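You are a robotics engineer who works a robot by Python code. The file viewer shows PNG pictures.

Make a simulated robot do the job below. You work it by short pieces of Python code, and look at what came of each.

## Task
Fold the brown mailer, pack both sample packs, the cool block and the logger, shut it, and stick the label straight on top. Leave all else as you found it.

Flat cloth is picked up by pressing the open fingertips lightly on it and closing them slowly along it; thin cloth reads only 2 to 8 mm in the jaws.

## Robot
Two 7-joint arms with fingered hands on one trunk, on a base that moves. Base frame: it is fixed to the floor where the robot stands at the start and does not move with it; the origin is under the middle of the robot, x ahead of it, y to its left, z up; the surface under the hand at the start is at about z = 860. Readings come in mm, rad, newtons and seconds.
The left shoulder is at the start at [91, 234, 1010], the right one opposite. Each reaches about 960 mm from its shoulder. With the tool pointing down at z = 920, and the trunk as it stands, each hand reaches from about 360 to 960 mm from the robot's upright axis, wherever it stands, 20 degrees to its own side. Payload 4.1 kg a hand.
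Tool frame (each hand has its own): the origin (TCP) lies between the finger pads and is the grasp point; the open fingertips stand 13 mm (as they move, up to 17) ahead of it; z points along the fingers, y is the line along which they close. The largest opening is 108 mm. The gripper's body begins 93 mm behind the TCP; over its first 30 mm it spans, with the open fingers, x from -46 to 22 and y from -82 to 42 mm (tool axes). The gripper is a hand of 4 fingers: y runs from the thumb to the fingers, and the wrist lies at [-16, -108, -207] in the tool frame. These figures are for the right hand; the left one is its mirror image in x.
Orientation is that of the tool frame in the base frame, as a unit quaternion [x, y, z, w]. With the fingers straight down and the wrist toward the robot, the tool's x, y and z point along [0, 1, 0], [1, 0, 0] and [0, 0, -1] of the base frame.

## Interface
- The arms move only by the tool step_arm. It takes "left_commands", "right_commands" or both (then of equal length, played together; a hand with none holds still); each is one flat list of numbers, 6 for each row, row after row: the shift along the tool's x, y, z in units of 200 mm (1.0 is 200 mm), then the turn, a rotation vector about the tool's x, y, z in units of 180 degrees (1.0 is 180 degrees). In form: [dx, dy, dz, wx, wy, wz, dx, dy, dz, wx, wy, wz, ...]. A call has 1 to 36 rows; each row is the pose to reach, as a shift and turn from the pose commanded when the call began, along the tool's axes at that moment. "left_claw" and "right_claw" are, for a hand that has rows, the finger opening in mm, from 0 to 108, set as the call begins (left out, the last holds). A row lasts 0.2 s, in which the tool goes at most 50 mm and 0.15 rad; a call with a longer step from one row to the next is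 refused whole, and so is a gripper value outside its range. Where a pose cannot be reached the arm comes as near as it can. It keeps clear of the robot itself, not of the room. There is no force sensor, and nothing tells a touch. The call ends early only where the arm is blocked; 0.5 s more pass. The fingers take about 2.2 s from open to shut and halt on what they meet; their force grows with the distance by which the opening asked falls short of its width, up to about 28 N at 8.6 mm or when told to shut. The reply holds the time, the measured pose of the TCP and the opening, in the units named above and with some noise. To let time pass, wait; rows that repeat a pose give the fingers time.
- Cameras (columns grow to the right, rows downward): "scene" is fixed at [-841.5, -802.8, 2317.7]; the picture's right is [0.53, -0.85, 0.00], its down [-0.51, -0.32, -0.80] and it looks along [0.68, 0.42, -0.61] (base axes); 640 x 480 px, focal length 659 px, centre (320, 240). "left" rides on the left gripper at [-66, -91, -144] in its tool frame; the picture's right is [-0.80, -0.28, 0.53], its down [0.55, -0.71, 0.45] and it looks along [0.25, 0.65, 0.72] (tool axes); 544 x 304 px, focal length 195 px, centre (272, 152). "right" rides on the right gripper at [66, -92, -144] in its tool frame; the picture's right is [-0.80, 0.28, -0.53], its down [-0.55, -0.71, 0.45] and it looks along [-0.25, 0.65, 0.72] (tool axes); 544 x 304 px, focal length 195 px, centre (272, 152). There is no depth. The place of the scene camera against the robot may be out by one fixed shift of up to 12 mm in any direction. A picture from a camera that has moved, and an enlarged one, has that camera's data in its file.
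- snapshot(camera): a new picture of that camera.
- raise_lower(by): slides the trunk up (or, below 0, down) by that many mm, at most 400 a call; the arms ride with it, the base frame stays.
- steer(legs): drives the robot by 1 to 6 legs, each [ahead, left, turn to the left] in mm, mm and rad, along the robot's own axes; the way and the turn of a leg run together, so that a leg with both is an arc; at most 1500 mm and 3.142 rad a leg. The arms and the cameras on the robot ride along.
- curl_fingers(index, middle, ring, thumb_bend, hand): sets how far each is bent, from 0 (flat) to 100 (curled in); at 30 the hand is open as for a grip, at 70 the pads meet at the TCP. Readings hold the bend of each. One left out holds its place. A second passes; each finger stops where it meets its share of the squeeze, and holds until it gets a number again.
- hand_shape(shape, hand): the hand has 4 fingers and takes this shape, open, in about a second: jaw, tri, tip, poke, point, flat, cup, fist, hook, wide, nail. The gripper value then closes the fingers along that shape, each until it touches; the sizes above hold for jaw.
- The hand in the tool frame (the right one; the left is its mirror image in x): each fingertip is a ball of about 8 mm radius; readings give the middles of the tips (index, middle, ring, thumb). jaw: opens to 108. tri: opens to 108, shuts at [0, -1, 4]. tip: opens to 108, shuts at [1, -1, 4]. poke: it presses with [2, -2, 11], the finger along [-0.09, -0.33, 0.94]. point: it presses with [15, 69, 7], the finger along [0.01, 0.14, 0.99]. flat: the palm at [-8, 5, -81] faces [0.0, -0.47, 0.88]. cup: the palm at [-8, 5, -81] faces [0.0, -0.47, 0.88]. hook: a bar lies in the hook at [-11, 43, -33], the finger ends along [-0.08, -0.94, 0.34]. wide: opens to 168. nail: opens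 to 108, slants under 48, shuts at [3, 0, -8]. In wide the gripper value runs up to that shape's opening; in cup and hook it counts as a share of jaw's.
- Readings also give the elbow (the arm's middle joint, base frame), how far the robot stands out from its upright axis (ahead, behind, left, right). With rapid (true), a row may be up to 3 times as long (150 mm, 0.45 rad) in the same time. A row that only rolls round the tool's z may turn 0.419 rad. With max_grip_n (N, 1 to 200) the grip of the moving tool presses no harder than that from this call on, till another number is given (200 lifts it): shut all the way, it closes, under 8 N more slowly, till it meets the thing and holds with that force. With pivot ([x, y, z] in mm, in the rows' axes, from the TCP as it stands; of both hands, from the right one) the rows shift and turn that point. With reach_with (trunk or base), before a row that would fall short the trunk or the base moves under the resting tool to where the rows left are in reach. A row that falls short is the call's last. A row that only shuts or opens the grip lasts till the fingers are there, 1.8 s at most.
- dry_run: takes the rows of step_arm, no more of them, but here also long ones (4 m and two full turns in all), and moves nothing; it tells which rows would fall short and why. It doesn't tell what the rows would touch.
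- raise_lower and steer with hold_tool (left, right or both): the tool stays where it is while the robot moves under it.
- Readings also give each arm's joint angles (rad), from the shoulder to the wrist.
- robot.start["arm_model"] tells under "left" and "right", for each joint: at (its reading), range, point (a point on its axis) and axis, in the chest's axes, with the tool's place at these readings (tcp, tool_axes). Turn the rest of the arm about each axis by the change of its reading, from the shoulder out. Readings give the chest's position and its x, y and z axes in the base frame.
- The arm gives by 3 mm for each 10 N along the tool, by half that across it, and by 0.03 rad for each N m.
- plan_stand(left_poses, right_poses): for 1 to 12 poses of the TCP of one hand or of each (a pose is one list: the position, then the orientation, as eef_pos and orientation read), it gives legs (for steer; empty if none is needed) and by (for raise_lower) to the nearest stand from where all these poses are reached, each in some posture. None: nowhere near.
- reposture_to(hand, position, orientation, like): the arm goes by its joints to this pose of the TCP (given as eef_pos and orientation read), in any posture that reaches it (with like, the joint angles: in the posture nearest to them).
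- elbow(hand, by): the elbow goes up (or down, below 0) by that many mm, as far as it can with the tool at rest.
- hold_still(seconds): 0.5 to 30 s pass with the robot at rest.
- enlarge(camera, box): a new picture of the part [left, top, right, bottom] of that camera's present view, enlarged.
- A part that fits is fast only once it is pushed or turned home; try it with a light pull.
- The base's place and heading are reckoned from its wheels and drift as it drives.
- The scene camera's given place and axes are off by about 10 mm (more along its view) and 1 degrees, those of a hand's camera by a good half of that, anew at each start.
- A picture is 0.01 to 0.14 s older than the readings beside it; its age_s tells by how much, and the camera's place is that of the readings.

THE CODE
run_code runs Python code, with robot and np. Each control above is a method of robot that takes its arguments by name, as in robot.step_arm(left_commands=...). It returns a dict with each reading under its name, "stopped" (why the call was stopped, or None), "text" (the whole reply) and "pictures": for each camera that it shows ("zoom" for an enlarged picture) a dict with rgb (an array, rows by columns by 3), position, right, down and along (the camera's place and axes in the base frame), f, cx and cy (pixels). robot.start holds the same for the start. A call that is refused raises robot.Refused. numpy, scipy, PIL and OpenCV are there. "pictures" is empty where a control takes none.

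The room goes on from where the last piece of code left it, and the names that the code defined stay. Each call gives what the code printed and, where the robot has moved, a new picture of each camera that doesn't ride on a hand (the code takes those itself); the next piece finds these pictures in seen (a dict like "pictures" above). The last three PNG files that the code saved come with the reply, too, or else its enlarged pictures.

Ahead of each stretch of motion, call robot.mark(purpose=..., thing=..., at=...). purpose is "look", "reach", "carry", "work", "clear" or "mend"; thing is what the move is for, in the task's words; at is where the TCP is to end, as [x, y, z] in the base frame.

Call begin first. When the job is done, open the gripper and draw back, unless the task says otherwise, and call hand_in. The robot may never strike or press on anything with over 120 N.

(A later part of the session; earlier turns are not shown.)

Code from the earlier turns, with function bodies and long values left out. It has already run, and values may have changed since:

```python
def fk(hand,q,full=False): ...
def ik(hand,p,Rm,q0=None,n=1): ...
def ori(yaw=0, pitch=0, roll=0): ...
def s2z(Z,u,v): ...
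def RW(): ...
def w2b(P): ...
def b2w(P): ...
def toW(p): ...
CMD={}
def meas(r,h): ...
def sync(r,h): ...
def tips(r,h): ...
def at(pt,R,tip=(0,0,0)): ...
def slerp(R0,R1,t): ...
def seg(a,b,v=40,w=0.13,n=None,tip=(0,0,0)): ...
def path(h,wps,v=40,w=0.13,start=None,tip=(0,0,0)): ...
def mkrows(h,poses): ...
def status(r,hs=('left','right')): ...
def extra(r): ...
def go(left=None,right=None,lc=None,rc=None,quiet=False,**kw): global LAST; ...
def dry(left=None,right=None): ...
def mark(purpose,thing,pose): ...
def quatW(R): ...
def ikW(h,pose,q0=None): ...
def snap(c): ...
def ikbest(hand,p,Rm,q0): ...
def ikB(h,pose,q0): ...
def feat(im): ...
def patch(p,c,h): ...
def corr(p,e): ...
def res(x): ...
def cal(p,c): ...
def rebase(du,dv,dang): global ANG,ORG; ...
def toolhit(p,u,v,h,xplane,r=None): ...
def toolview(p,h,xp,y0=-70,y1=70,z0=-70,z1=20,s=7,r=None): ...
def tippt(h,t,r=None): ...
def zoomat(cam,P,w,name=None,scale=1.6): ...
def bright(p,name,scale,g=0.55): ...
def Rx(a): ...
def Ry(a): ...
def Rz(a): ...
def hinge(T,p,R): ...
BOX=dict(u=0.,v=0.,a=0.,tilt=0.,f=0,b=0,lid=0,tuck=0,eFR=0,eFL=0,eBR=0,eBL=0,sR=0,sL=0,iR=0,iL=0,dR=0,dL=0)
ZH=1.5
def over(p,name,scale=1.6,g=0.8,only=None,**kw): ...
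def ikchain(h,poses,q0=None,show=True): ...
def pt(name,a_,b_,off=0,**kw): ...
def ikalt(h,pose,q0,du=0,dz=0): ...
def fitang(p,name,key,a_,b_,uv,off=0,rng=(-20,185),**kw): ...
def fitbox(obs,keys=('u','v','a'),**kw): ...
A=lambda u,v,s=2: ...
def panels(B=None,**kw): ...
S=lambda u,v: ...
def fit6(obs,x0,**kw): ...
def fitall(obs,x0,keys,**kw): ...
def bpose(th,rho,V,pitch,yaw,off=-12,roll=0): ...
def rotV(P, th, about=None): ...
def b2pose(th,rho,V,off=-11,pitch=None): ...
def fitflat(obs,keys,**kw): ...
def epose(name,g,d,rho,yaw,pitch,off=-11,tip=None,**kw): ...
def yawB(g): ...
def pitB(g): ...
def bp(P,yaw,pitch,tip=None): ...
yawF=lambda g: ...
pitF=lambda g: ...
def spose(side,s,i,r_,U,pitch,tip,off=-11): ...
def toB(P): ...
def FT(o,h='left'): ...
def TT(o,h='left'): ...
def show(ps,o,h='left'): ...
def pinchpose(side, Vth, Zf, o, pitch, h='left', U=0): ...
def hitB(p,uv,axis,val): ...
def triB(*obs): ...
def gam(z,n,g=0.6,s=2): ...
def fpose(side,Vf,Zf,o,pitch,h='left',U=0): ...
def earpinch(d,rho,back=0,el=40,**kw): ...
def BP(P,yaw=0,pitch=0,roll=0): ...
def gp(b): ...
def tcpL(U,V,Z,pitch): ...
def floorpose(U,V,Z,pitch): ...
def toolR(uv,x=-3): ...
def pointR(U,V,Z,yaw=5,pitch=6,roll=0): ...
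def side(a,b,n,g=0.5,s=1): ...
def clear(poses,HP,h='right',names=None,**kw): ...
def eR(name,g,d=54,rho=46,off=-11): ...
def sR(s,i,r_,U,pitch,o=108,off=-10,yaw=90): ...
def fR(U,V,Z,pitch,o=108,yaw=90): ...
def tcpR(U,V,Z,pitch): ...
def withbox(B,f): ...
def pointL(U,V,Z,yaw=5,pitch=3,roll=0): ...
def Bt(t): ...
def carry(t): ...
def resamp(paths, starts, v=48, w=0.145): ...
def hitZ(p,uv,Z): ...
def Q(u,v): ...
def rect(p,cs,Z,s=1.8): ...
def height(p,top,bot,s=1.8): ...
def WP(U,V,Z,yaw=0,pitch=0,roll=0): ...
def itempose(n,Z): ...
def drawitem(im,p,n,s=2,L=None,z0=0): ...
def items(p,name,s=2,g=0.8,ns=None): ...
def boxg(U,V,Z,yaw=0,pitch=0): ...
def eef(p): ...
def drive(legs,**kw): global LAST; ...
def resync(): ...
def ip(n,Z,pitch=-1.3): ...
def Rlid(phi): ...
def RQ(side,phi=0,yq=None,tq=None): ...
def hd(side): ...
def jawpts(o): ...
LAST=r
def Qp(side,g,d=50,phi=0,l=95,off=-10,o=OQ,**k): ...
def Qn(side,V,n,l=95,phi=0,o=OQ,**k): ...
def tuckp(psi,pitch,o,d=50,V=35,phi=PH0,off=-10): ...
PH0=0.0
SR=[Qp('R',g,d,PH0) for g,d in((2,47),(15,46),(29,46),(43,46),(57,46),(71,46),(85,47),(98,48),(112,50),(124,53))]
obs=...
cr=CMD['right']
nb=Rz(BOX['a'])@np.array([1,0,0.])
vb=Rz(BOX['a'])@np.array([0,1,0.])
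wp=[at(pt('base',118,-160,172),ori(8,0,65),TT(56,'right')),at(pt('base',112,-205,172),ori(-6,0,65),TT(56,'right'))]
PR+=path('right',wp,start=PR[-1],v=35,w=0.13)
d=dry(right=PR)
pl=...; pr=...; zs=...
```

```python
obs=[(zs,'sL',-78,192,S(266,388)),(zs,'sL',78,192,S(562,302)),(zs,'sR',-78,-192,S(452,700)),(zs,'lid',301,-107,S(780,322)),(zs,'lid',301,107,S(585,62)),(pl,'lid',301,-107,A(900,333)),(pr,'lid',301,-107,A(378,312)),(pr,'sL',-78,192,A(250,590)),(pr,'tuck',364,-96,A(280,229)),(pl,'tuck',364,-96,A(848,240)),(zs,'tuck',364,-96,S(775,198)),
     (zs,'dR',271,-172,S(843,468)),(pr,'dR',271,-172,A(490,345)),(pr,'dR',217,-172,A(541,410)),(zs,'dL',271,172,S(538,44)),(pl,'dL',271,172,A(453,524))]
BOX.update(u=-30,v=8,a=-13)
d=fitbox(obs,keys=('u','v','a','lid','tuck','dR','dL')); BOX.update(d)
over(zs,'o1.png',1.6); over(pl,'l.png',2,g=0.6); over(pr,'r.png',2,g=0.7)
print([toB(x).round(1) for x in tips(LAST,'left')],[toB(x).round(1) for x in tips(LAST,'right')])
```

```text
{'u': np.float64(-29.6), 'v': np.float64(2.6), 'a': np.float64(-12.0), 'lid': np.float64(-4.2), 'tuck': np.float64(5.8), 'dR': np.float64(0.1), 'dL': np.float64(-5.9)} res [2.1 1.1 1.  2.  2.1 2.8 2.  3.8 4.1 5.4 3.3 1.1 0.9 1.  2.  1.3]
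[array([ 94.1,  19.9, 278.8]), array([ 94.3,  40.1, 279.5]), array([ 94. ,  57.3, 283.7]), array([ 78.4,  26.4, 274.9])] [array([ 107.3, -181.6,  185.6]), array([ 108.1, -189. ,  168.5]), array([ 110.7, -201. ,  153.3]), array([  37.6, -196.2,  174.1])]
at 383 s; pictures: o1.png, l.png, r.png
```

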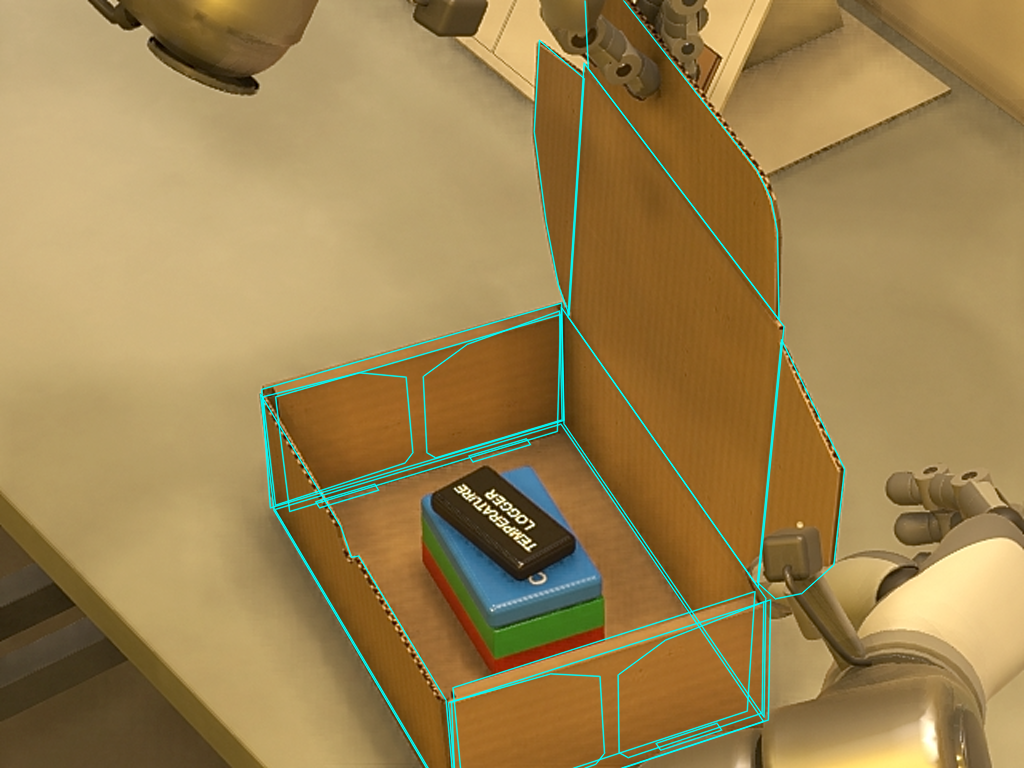

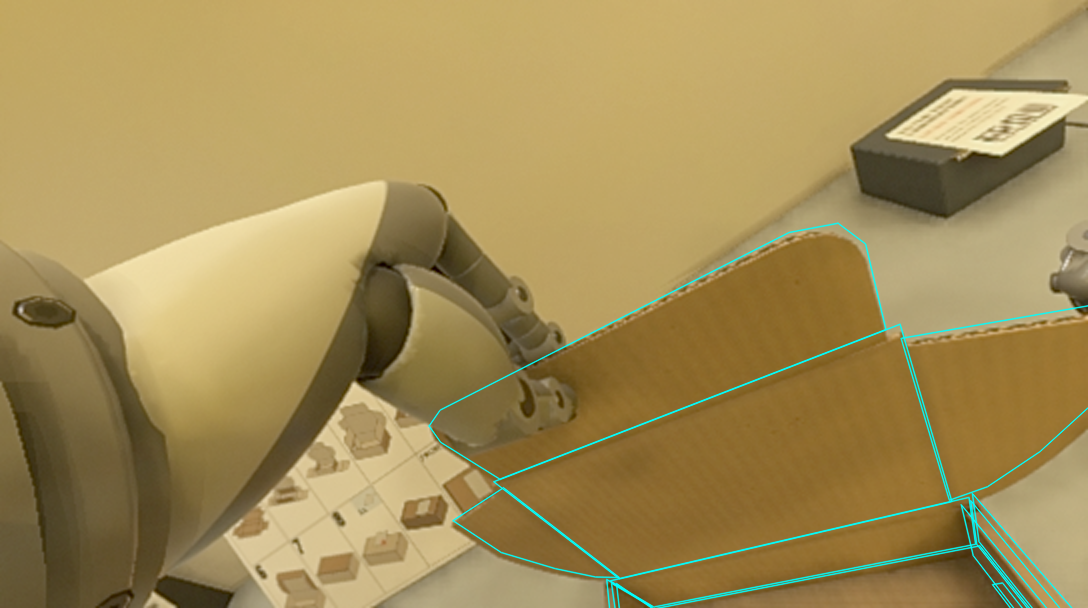

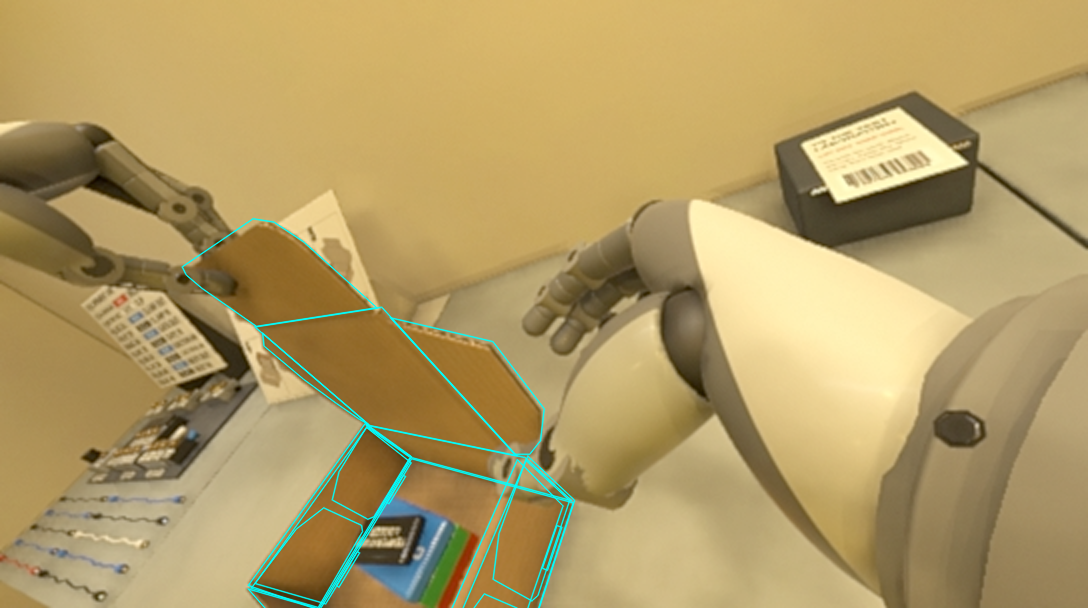

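```python
PC=np.array([0,0,3.5])
def Pp(side,g,hand_g=None,d=42,l=100,phi=None,tip=PC,off=0,tq=25,rot=1.0):
    # tip on the side flap bent by g; the hand is turned by hand_g about the crease
    s=-1 if side=='R' else 1; phi=BOX['lid'] if phi is None else phi; hg=g if hand_g is None else hand_g
    R=Rlid(phi*rot)@ori(BOX['a']+s*hg,0,-s*(90-tq))
    return at(pt('d'+side,151+l,s*(106+d),off,lid=phi,**{'d'+side:g}),R,tip)
G=Pp('R',0); print(toB(G[0]),toB(CMD['right'][0]))
PR=path('right',[(G[0]-24*G[1][:,2],G[1]),G],v=16); print(len(PR),clear(PR,jawpts(44)))
d=dry(right=PR)
if 'every row' in d['text']:
    mark('mend','mailer right side flap of the lid',G)
    r=go(right=PR,rc=36,max_grip_n=200,quiet=True)
    r=go(right=[G]*2,rc=0,max_grip_n=200)
    piv=np.array([61.5,12,0.])
    def rotabout(p,da): R=Rz(da); return (piv+R@(p[0]-piv),R@p[1])
    PR=[rotabout(G,x) for x in (2,5,7.5,9)]
    mark('mend','brown mailer (square it again)',PR[-1])
    r=go(right=PR); status(r,['left'])
    c=piv+Rz(9)@(np.array([BOX['u'],BOX['v'],0])-piv); BOX.update(u=c[0],v=c[1],a=BOX['a']+9)
    pr=cal(snap('right'),'right'); over(pr,'r.png',2,g=0.7)
    pl=cal(snap('left'),'left'); over(pl,'l.png',2,g=0.6)
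    S0=snap('scene'); zs=zoomat('scene',pt('base',30,-20,130),150); over(zs,'o1.png',1.6)
```

```text
[  83.7807458  -151.17207725  178.66511142] [  73.04514338 -192.15502519  177.62577788]
4 {'dR': (13.7, 0, 0)}
dry: every row is in reach
right fingertips at the last pose, as now bent (base frame): [[464.0, -46.0, 1044.0], [459.0, -52.0, 1027.0], [453.0, -61.0, 1012.0], [400.0, -13.0, 1037.0]]
>> right joints allow a turn about the tool's z of: [2.793, -6.109]
>> right joints allow a turn about the tool's z of: [2.793, -6.109]
t 387.2 stopped None
right pos [  21.6 -164.   180.2] err [ 0.8 -1.3  1.5] rot [ 0.3 -0.2  0.3] open 0.1 q [ 0.57  0.96 -0.76  1.95  0.68 -0.47  1.79]
   tips tool [[8.0, 3.9, 4.1], [-11.3, 3.6, 2.4], [-27.0, 3.7, 0.7], [0.9, -9.2, 2.7]] 
   tips W [[27.2, -158.0, 185.5], [23.8, -167.1, 168.7], [21.3, -174.8, 155.2], [13.1, -159.4, 180.5]]
>> right joints allow a turn about the tool's z of: [2.618, -1.92]
t 388.5 stopped None
right pos [  49.  -169.1  179.4] err [ 0.4 -2.1  0.7] rot [ 0.2 -0.2  0.4] open 0.1 q [ 0.92  1.1  -1.16  1.8   1.21 -0.16  1.46]
   tips tool [[8.9, 3.5, 3.9], [-9.7, 3.5, 4.2], [-28.1, 2.7, 1.1], [0.9, -9.2, 2.7]] 
   tips W [[53.3, -162.0, 185.6], [51.7, -169.5, 168.6], [49.4, -179.9, 153.3], [39.9, -165.8, 179.7]]
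t 388.5 stopped None
left pos [ 64.2  11.4 281.5] err [-0.6 -0.7 -1.3] rot [ 0.1 -0.  -0.1] open 0.0 q [ 1.36  0.7  -1.23  1.9   0.54 -1.44  1.48]
   tips tool [[-9.5, 4.9, 5.2], [10.7, 5.2, 4.0], [28.3, 6.1, 0.3], [-1.5, -11.5, 3.5]] 
   tips W [[70.0, 1.6, 278.1], [71.0, 21.8, 279.3], [71.7, 39.3, 283.1], [54.3, 10.5, 274.6]]
at 389 s; pictures: scene, r.png, l.png, o1.png
```

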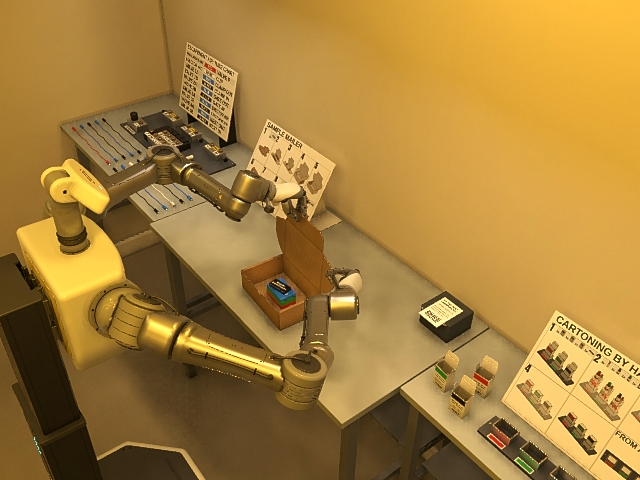

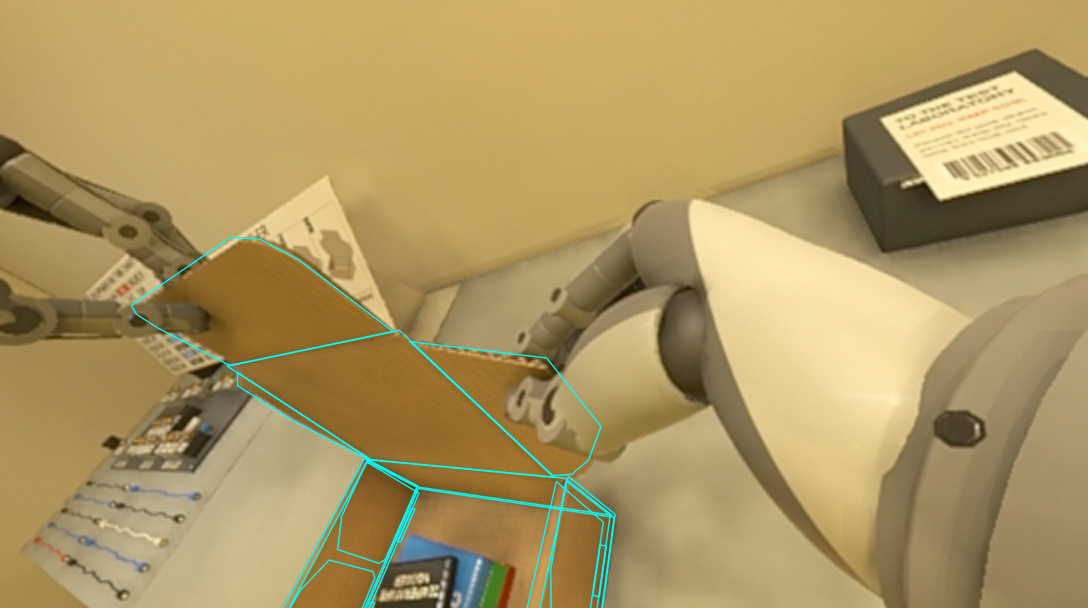

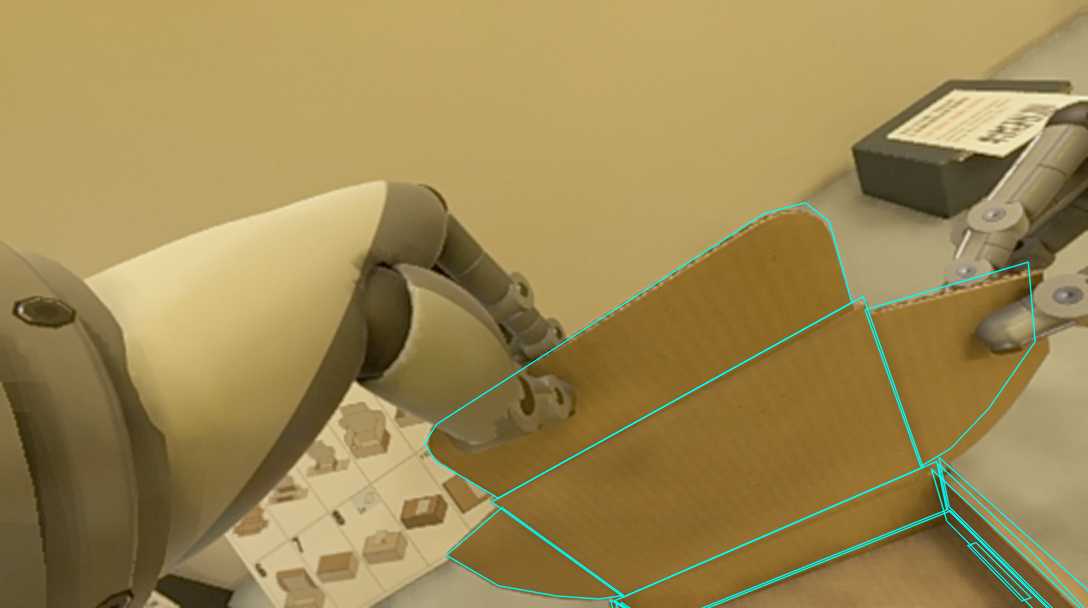

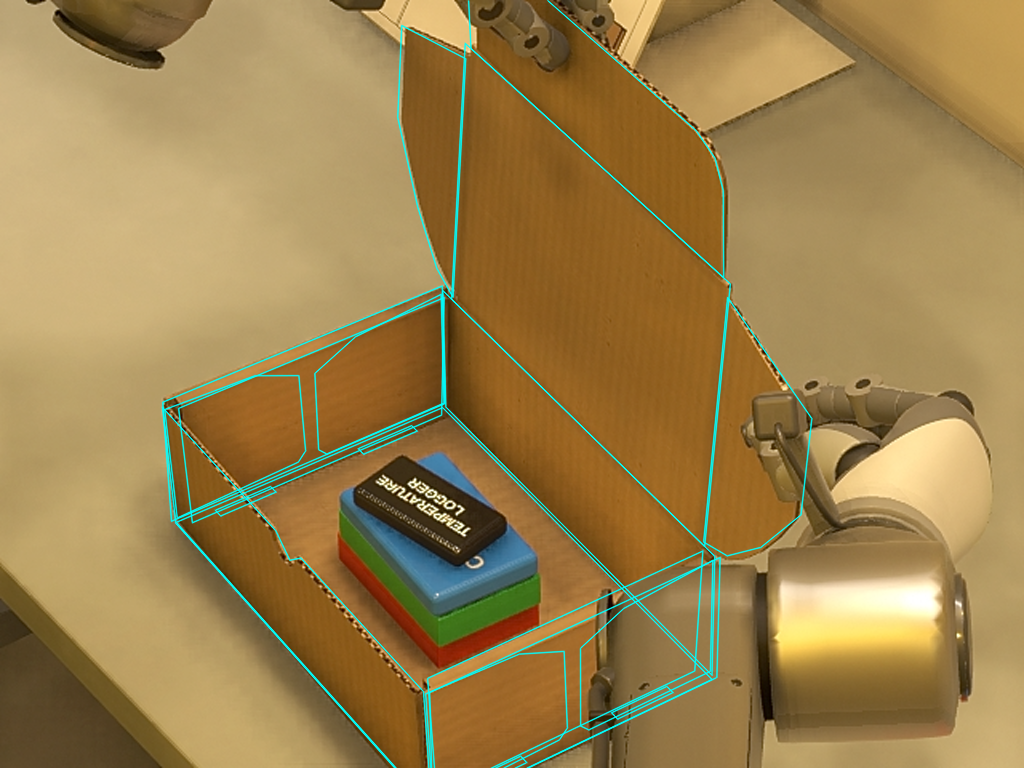

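```python
BOX.update(dR=4)
TIPL=np.array([10.7,5.2,4.0]); cl=CMD['left']; fb=cl[0]+cl[1]@TIPL
T=panels()['tuck'][0]; loc=(np.linalg.inv(T)@np.r_[fb,1])[:3]; print(loc, BOX['tuck'],BOX['lid'])
D0,V0,OF0=loc[0]-301,loc[1],loc[2]-ZH
def tk(psi,pitch,tip=TIPL,d=None,off=None,dz=0):
    p=pt('tuck',301+(D0 if d is None else d),V0,OF0 if off is None else off,tuck=psi)
    return at(p+[0,0,dz],ori(BOX['a'],pitch),tip)
F1=[tk(ps,p,dz=dz) for ps,p,dz in((7,23,-0.5),(12,29,-1.2),(19,35,-1.8),(28,41,-2),(38,46,-2),(49,50,-2),(60,53,-2))]
F2=[tk(ps,p,tip=FT(o,'left'),d=dd,off=-10) for ps,p,o,dd in((66,53,4,52),(77,52,14,51),(89,51,24,50),(101,49,30,49),(112,47,30,49),(122,45,30,49))]
ikchain('left',F1[::3]+F2[::2]+F2[-1:])
d=dry(left=F1+F2)
if 'every row' in d['text']:
    mark('work','mailer tuck flap',F2[-1])
    r=go(left=F1,max_grip_n=18); status(r,['right'])
    BOX.update(tuck=60)
    pr=cal(snap('right'),'right'); over(pr,'r.png',2,g=0.7)
    S0=snap('scene'); zs=zoomat('scene',pt('base',30,-20,150),150); over(zs,'o1.png',1.6)
```

```text
[354.07997618  39.18351921  -9.69876834] 5.76344556078866 -4.168026853795506
   [ 64.  12. 282.] e0 margin 0.57 j6 [ 1.33  0.71 -1.26  1.92  0.42 -1.44  1.52]
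   [ 44.  13. 278.] e0 margin 0.51 j4 [ 1.22  0.71 -1.36  2.01 -0.06 -1.48  1.67]
   [ 17.  15. 263.] e0 margin 0.46 j6 [ 1.14  0.69 -1.47  2.02 -0.39 -1.55  1.76]
   [ 11.  16. 256.] e0 margin 0.45 j6 [ 1.13  0.69 -1.48  2.03 -0.41 -1.56  1.76]
   [ -4.  16. 230.] e0 margin 0.43 j6 [ 1.09  0.68 -1.5   2.04 -0.43 -1.58  1.77]
   [ -8.  17. 209.] e0 margin 0.43 j6 [ 1.08  0.67 -1.5   2.05 -0.37 -1.57  1.77]
   [ -7.  17. 201.] e0 margin 0.44 j6 [ 1.07  0.67 -1.49  2.04 -0.34 -1.56  1.76]
dry: every row is in reach
left fingertips at the last pose, as now bent (base frame): [[468.0, 135.0, 1060.0], [476.0, 152.0, 1061.0], [481.0, 170.0, 1065.0], [460.0, 147.0, 1051.0]]
>> left joints allow a turn about the tool's z of: [3.84, -1.571]
t 390.4 stopped None
left pos [ 16.6  13.9 266.8] err [-0.5 -0.7  3.6] rot [ 0.1 -0.2  0.1] open 0.0 q [ 1.14  0.69 -1.47  2.03 -0.4  -1.56  1.76]
   tips tool [[-9.9, 4.3, 5.1], [8.4, 5.1, 3.6], [26.9, 5.7, -1.1], [-1.1, -9.3, 1.8]] 
   tips W [[22.7, 3.7, 267.2], [23.0, 22.0, 268.7], [20.5, 40.6, 272.1], [12.4, 13.0, 258.3]]
t 390.4 stopped None
right pos [  48.7 -169.1  179.1] err [ 0.1 -2.1  0.4] rot [-0.1 -0.3  0.3] open 0.1 q [ 0.92  1.1  -1.16  1.8   1.21 -0.16  1.46]
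   tips tool [[12.4, 0.9, 4.3], [-10.4, 3.4, 4.6], [-28.8, 4.2, 1.4], [1.0, -10.5, 3.1]] 
   tips W [[50.6, -160.0, 188.4], [51.3, -169.5, 167.5], [50.5, -180.1, 152.2], [38.3, -165.4, 179.4]]
at 391 s; pictures: scene, r.png, o1.png
```

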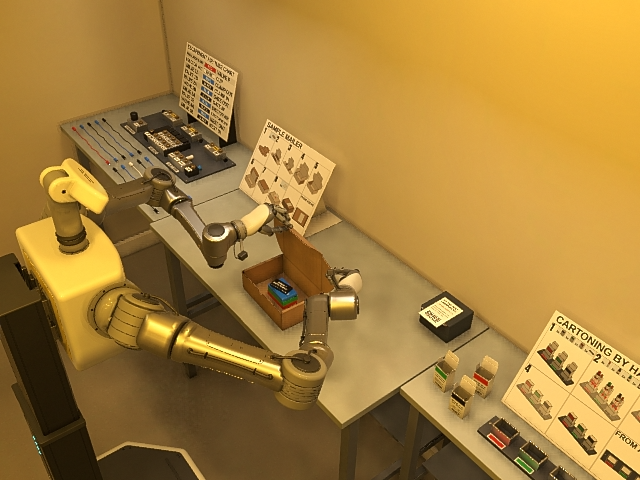

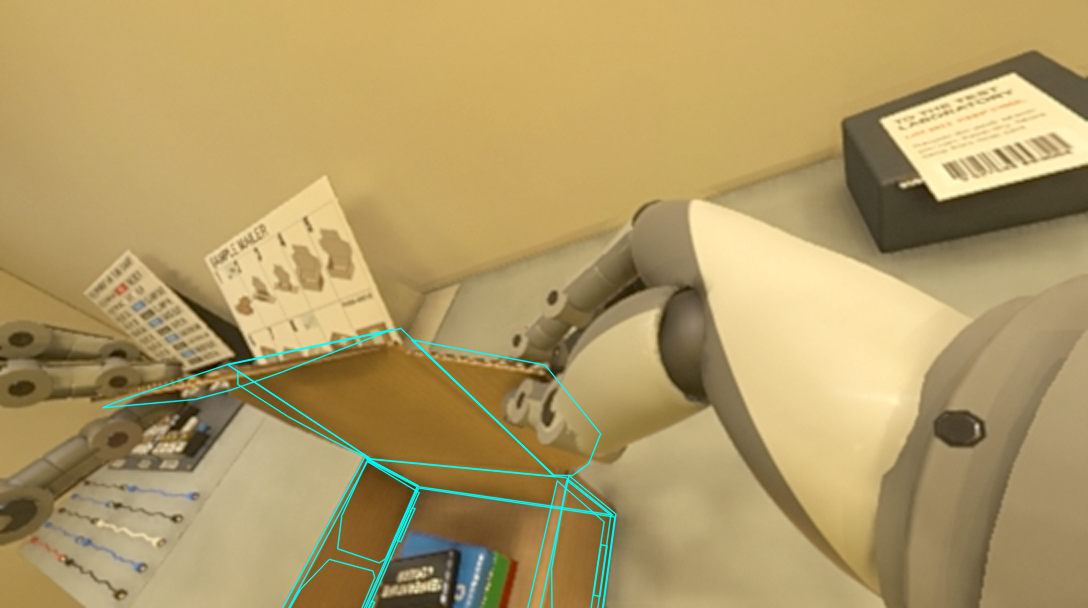

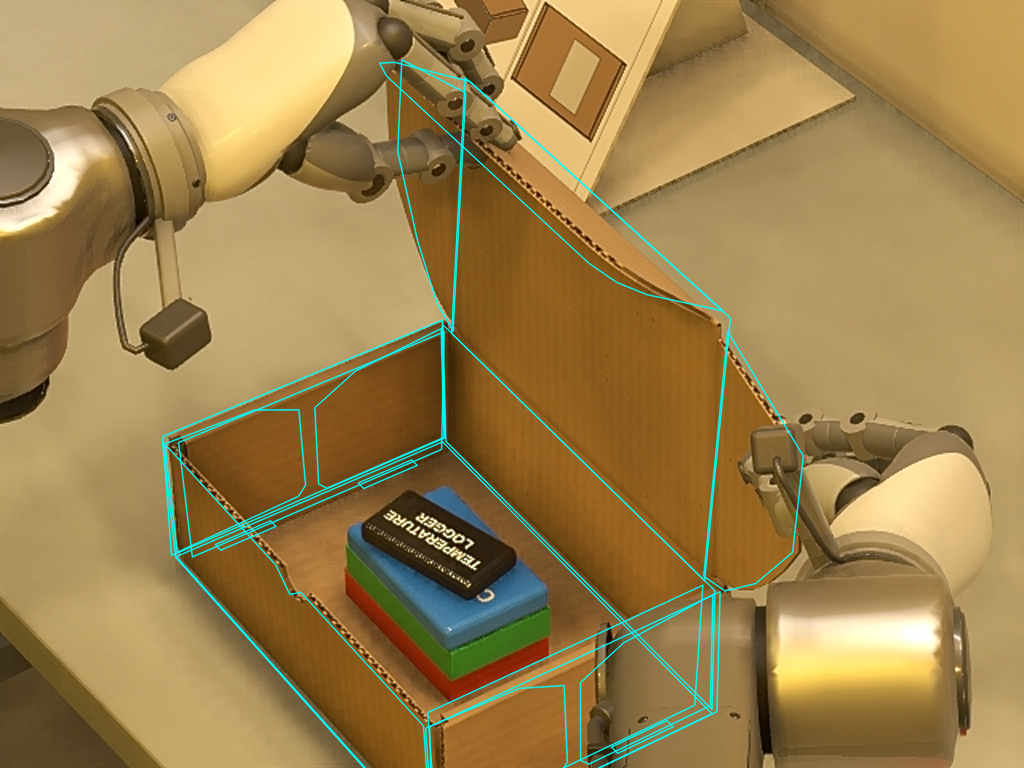

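```python
BOX.update(u=BOX['u']+3,lid=-2.2)
F2=[tk(ps,p,tip=FT(o,'left')*[1,1,1]-[0,k,0],d=dd,off=-10) for ps,p,o,dd,k in((65,53,4,52,2),(76,52,14,51,0),(88,51,24,50,0),(100,49,30,49,0),(112,47,30,49,0),(123,45,30,49,0))]
mark('work','mailer tuck flap',F2[-1])
r=go(left=F2,lc=30,max_grip_n=200); status(r,['right'])
BOX.update(tuck=122)
pr=cal(snap('right'),'right'); over(pr,'r.png',2,g=0.7)
S0=snap('scene'); zs=zoomat('scene',pt('base',30,-20,150),150); over(zs,'o1.png',1.6)
```

```text
>> left joints allow a turn about the tool's z of: [4.014, -1.571]
t 392.2 stopped None
left pos [ -8.3  16.5 200.7] err [-0.1 -0.4  1.8] rot [-0.  -0.6  0.4] open 38.6 q [ 1.07  0.67 -1.5   2.05 -0.36 -1.58  1.77]
   tips tool [[-8.4, 27.9, 3.7], [11.3, 27.6, 3.0], [26.5, 23.7, 1.6], [1.8, -23.9, 2.8]] 
   tips W [[13.4, 7.0, 218.0], [13.6, 26.7, 218.3], [10.6, 42.1, 216.5], [-22.9, 19.0, 181.7]]
t 392.2 stopped None
right pos [  49.1 -168.9  179.5] err [ 0.5 -1.9  0.8] rot [ 0.2 -0.1  0.3] open 0.1 q [ 0.92  1.1  -1.16  1.8   1.22 -0.16  1.46]
   tips tool [[10.6, 2.7, 3.7], [-10.0, 4.6, 3.3], [-29.5, 4.1, -0.8], [1.0, -10.5, 3.1]] 
   tips W [[52.8, -161.3, 187.4], [52.9, -170.3, 168.7], [50.7, -182.1, 152.8], [38.8, -165.2, 179.9]]
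at 393 s; pictures: scene, r.png, o1.png
```

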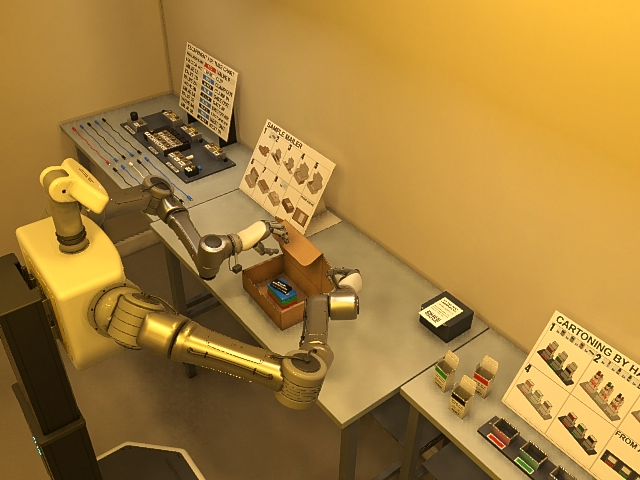

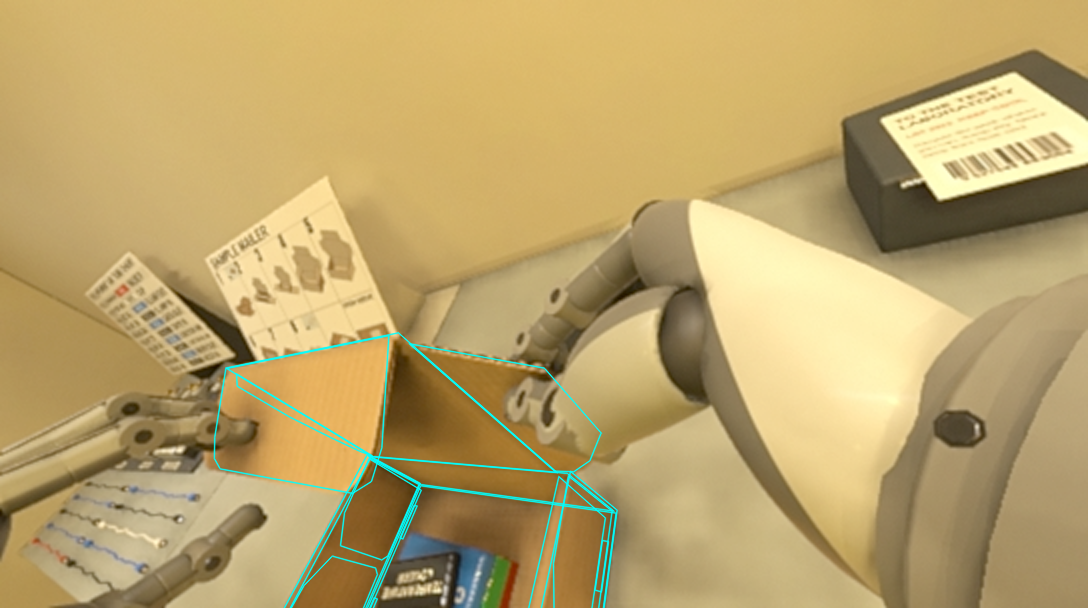

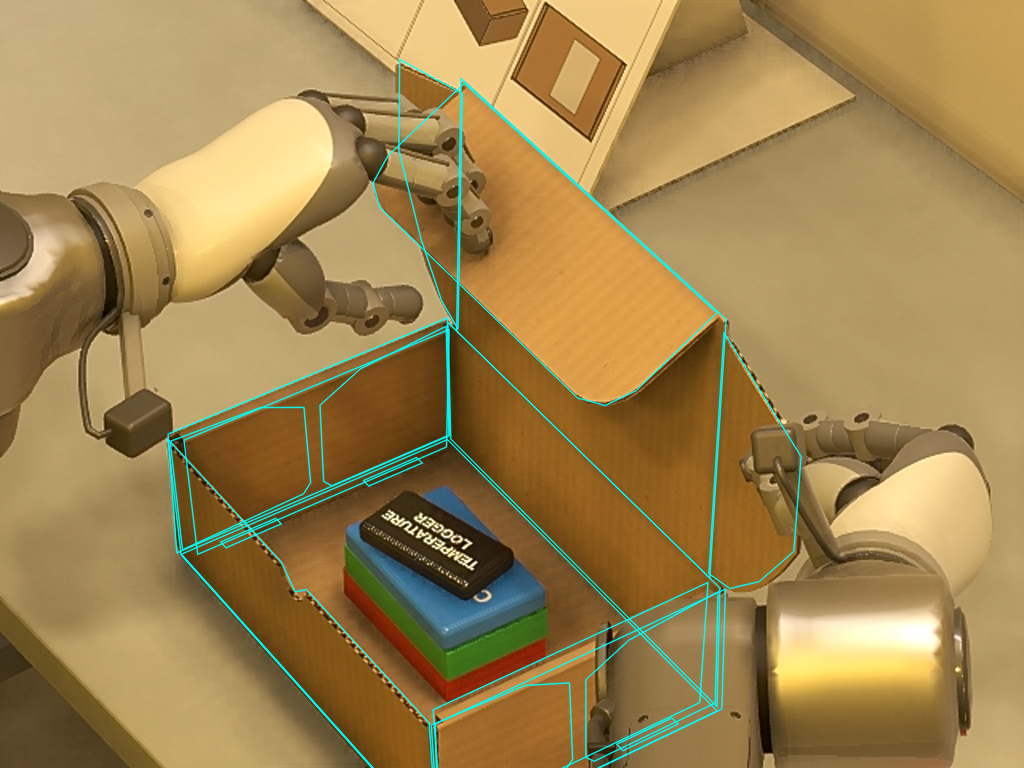

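```python
BOX.update(u=BOX['u']-2,tuck=66)
E1=[tk(ps,p,tip=FT(30,'left'),d=dd,off=-10) for ps,p,dd in((104,45,50),(84,45,52),(64,45,54))]
G=Pp('L',BOX['dL'])
wp=[(E1[-1][0]+[-30,22,22],ori(BOX['a'],41,-7)),BP((-12,130,255),1,27,-28),BP((15,200,215),4,12,-50),(G[0]-62*G[1][:,2]+[-12,0,0],G[1]),(G[0]-32*G[1][:,2],G[1])]
PL=E1+path('left',wp,start=E1[-1],v=45,w=0.145); c=clear(PL[3:],jawpts(42),h='left'); print(len(PL),c)
ikchain('left',PL[3::3]+[G])
d=dry(left=PL+[G])
if 'every row' in d['text'] and min(v[0] for v in c.values())>6:
    mark('reach','mailer left side flap of the lid',G)
    r=go(left=PL,lc=42); status(r,['right'])
    pr=cal(snap('right'),'right'); over(pr,'r.png',2,g=0.7)
    pl=cal(snap('left'),'left'); over(pl,'l.png',2,g=0.6)
    S0=snap('scene'); zs=zoomat('scene',pt('base',30,0,150),150); over(zs,'o1.png',1.6)
```

```text
15 {'tuck': (10.3, 1, 1), 'dL': (18.1, 11, 9)}
   [-35.  39. 272.] e0 margin 0.28 j4 [ 0.72  0.54 -0.9   2.24 -0.27 -1.47  1.2 ]
   [-31. 119. 255.] e0 margin 0.24 j4 [ 0.75  1.1  -0.94  2.28  0.17 -0.89  1.66]
   [ -8. 170. 225.] e0 margin 0.42 j4 [ 0.66  1.21 -0.89  2.09  0.45 -0.44  1.7 ]
   [ 43. 189. 208.] e0 margin 0.76 j4 [ 0.63  0.98 -0.5   1.75  1.61 -0.67  0.74]
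   [ 67. 135. 179.] e0 margin 0.95 j4 [ 0.71  0.81 -0.53  1.57  1.7  -0.74  0.64]
dry: every row is in reach
left fingertips at the last pose, as now bent (base frame): [[589.0, 216.0, 1044.0], [595.0, 220.0, 1026.0], [599.0, 230.0, 1013.0], [553.0, 241.0, 1037.0]]
>> left joints allow a turn about the tool's z of: [1.222, -0.698]
t 397.1 stopped None
left pos [ 70.7 163.4 190.5] err [-1.2  0.2 -1.6] rot [-0.  -0.3  0.3] open 43.5 q [ 1.3   1.11 -1.81  1.49  0.62  0.46  2.18]
   tips tool [[-8.3, 28.7, 3.9], [9.2, 28.5, 4.7], [27.7, 30.0, 0.6], [1.5, -28.8, 2.5]] 
   tips W [[98.2, 152.1, 195.4], [98.4, 158.7, 179.2], [101.2, 169.9, 164.1], [41.9, 166.1, 189.0]]
t 397.1 stopped None
right pos [  48.9 -169.   180.4] err [ 0.2 -2.   1.7] rot [-0.  -0.2  0.3] open 0.1 q [ 0.92  1.11 -1.16  1.81  1.22 -0.17  1.47]
   tips tool [[7.3, 4.1, 3.6], [-10.1, 4.0, 4.3], [-27.0, 3.3, 0.5], [1.4, -8.9, 2.3]] 
   tips W [[53.6, -162.9, 185.2], [52.1, -169.5, 169.2], [49.9, -180.0, 155.5], [40.1, -165.9, 181.3]]
at 397 s; pictures: scene, r.png, l.png, o1.png
```

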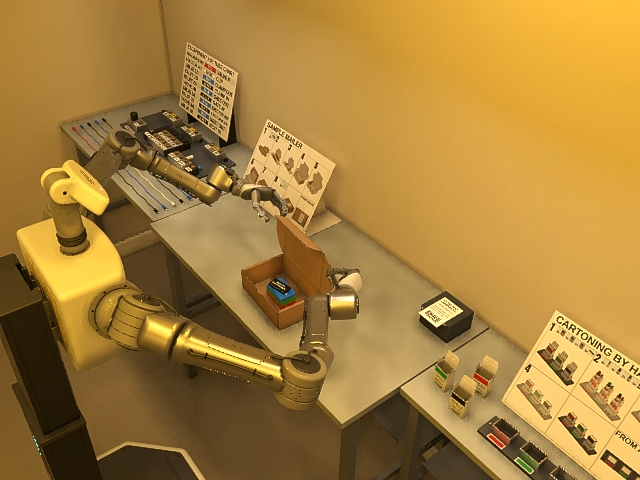

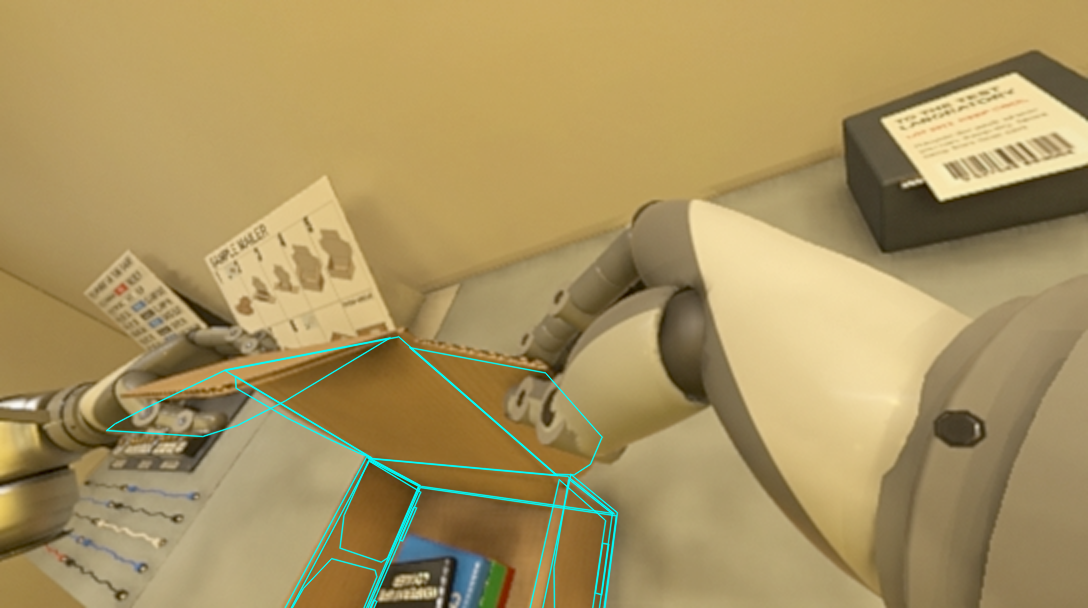

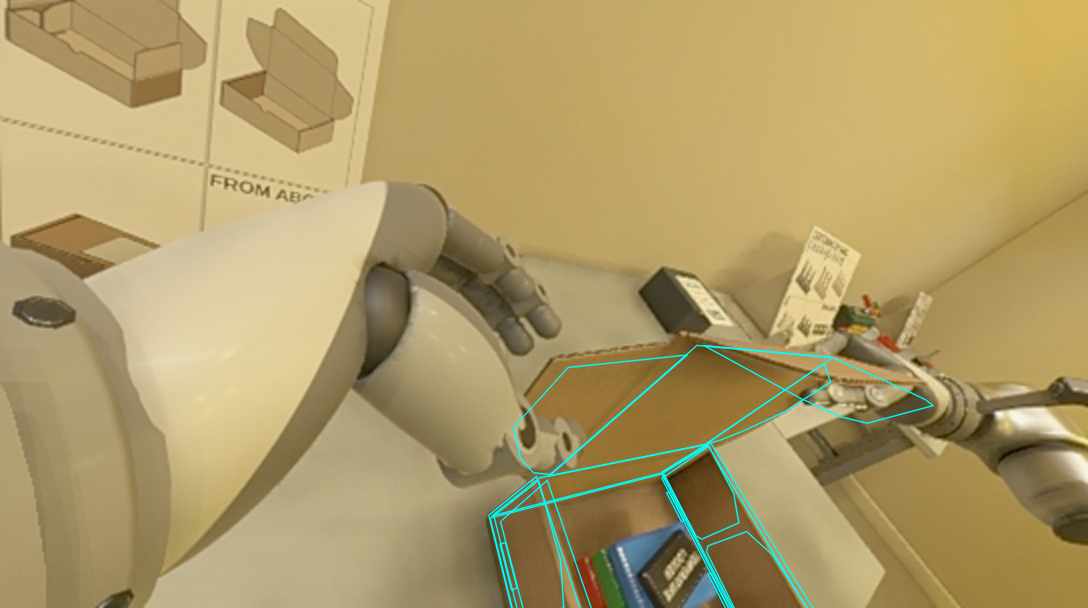

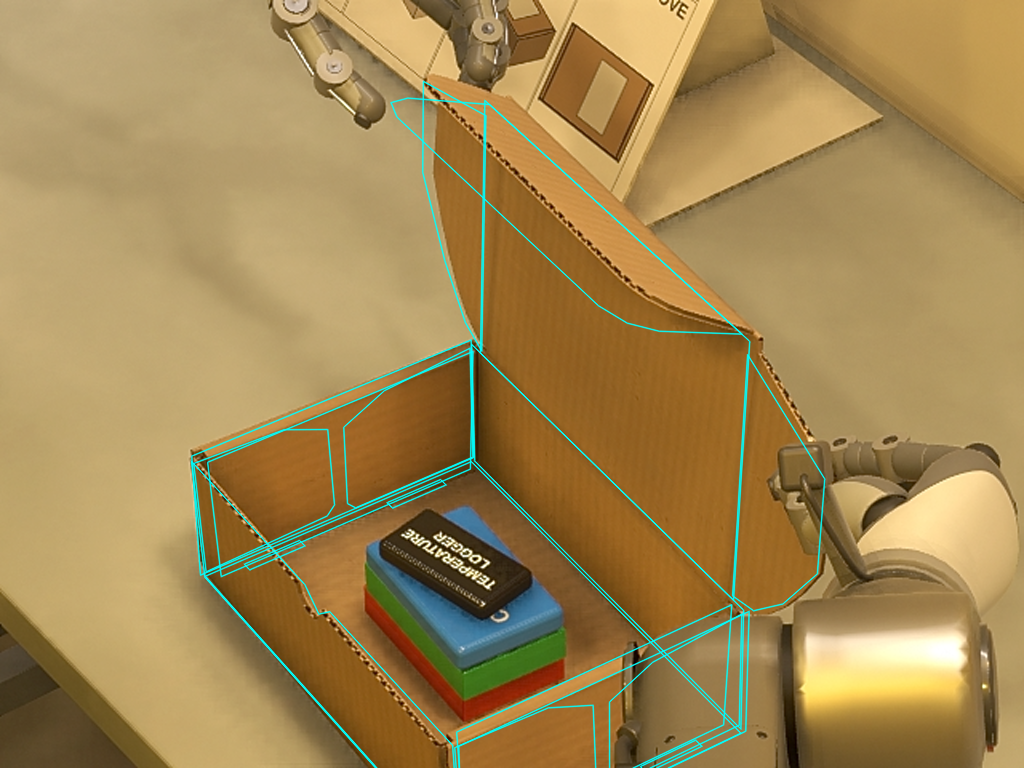

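```python
obs=[(zs,'sL',-78,192,S(192,455)),(zs,'sR',-78,-192,S(455,745)),(zs,'lid',301,-107,S(760,338)),(pl,'lid',301,107,A(682,333)),(pr,'lid',301,-107,A(405,330)),(pl,'sL',78,192,A(538,478)),(pl,'base',78,119,A(489,516)),(pl,'sR',78,-192,A(712,444)),
     (zs,'tuck',370,-82,S(645,293)),(zs,'tuck',370,82,S(427,86)),(pr,'tuck',370,82,A(122,393)),(pl,'dL',271,172,A(553,358)),(pl,'dL',217,172,A(510,415)),(pr,'dR',271,-172,A(545,366))]
d=fitbox(obs,keys=('u','v','a','lid','tuck','dR','dL')); BOX.update(d)
G=Pp('L',BOX['dL']); print(toB(G[0]),toB(CMD['left'][0]),toB(CMD['right'][0]))
PL=path('left',[(G[0]-16*G[1][:,2],G[1]),G],v=17); print(len(PL),clear(PL,jawpts(36),h='left'))
d=dry(left=PL)
if 'every row' in d['text']:
    mark('reach','mailer left side flap of the lid',G)
    r=go(left=PL,lc=30,quiet=True)
    r=go(left=[G]*2,lc=0,max_grip_n=200); status(r,['right'])
    pl=cal(snap('left'),'left'); over(pl,'l.png',2,g=0.6)
    S0=snap('scene'); zs=zoomat('scene',pt('base',30,0,150),150); over(zs,'o1.png',1.6)
    for h,s in(('left','L'),('right','R')):
        T=panels()['d'+s][0]; print(h,[((np.linalg.inv(T)@np.r_[x,1])[:3]*[1,1 if s=='L' else -1,1]-[151,106,ZH]).round(1) for x in tips(LAST,h)])
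```

```text
{'u': np.float64(-27.6), 'v': np.float64(-11.6), 'a': np.float64(-3.5), 'lid': np.float64(-7.0), 'tuck': np.float64(60.6), 'dR': np.float64(6.9), 'dL': np.float64(-7.7)} res [1.3 1.7 3.  2.2 4.  1.1 0.7 1.3 9.3 2.  2.4 4.5 1.7 1. ]
[ 94.82029189 150.62914692 177.41809723] [ 88.73220659 180.46799362 192.11743126] [  85.49848556 -150.46829071  178.66511142]
3 {'dL': (9.5, 0, 0)}
dry: every row is in reach
left fingertips at the last pose, as now bent (base frame): [[605.0, 206.0, 1040.0], [607.0, 213.0, 1024.0], [611.0, 223.0, 1008.0], [557.0, 240.0, 1038.0]]
>> left joints allow a turn about the tool's z of: [1.047, -0.524]
>> left joints allow a turn about the tool's z of: [1.047, -0.524]
t 401.0 stopped None
left pos [ 75.9 133.2 176.4] err [-0.3  0.2 -1. ] rot [-0.1 -0.2  0.2] open 0.0 q [ 1.35  1.02 -1.9   1.41  0.6   0.51  2.29]
   tips tool [[-9.5, 4.9, 2.8], [11.5, 4.2, 3.4], [27.5, 3.9, 0.0], [-0.9, -7.7, 3.7]] 
   tips W [[80.3, 125.8, 183.3], [78.9, 134.2, 164.1], [78.9, 144.0, 151.0], [67.6, 131.0, 176.6]]
t 401.0 stopped None
right pos [  49.2 -169.   180.2] err [ 0.6 -2.   1.5] rot [-0.  -0.2  0.3] open 0.1 q [ 0.92  1.11 -1.16  1.81  1.21 -0.18  1.47]
   tips tool [[6.5, 4.7, 5.2], [-11.4, 3.9, 4.0], [-26.9, 3.5, -0.2], [1.1, -8.8, 1.4]] 
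   tips W [[54.5, -161.8, 183.6], [52.2, -170.4, 167.9], [50.4, -180.6, 155.7], [40.5, -166.9, 181.2]]
left [array([107.9,  38.8,  -4.8]), array([88.6, 47.1, -4. ]), array([75.5, 56.9, -3.7]), array([99.7, 41.5,  7.8])]
right [array([107.1,  38.4,  -6.2]), array([91.4, 47. , -7.4]), array([79.1, 57.2, -8.9]), array([103.2,  45.8,   6.2])]
at 401 s; pictures: scene, l.png, o1.png
```

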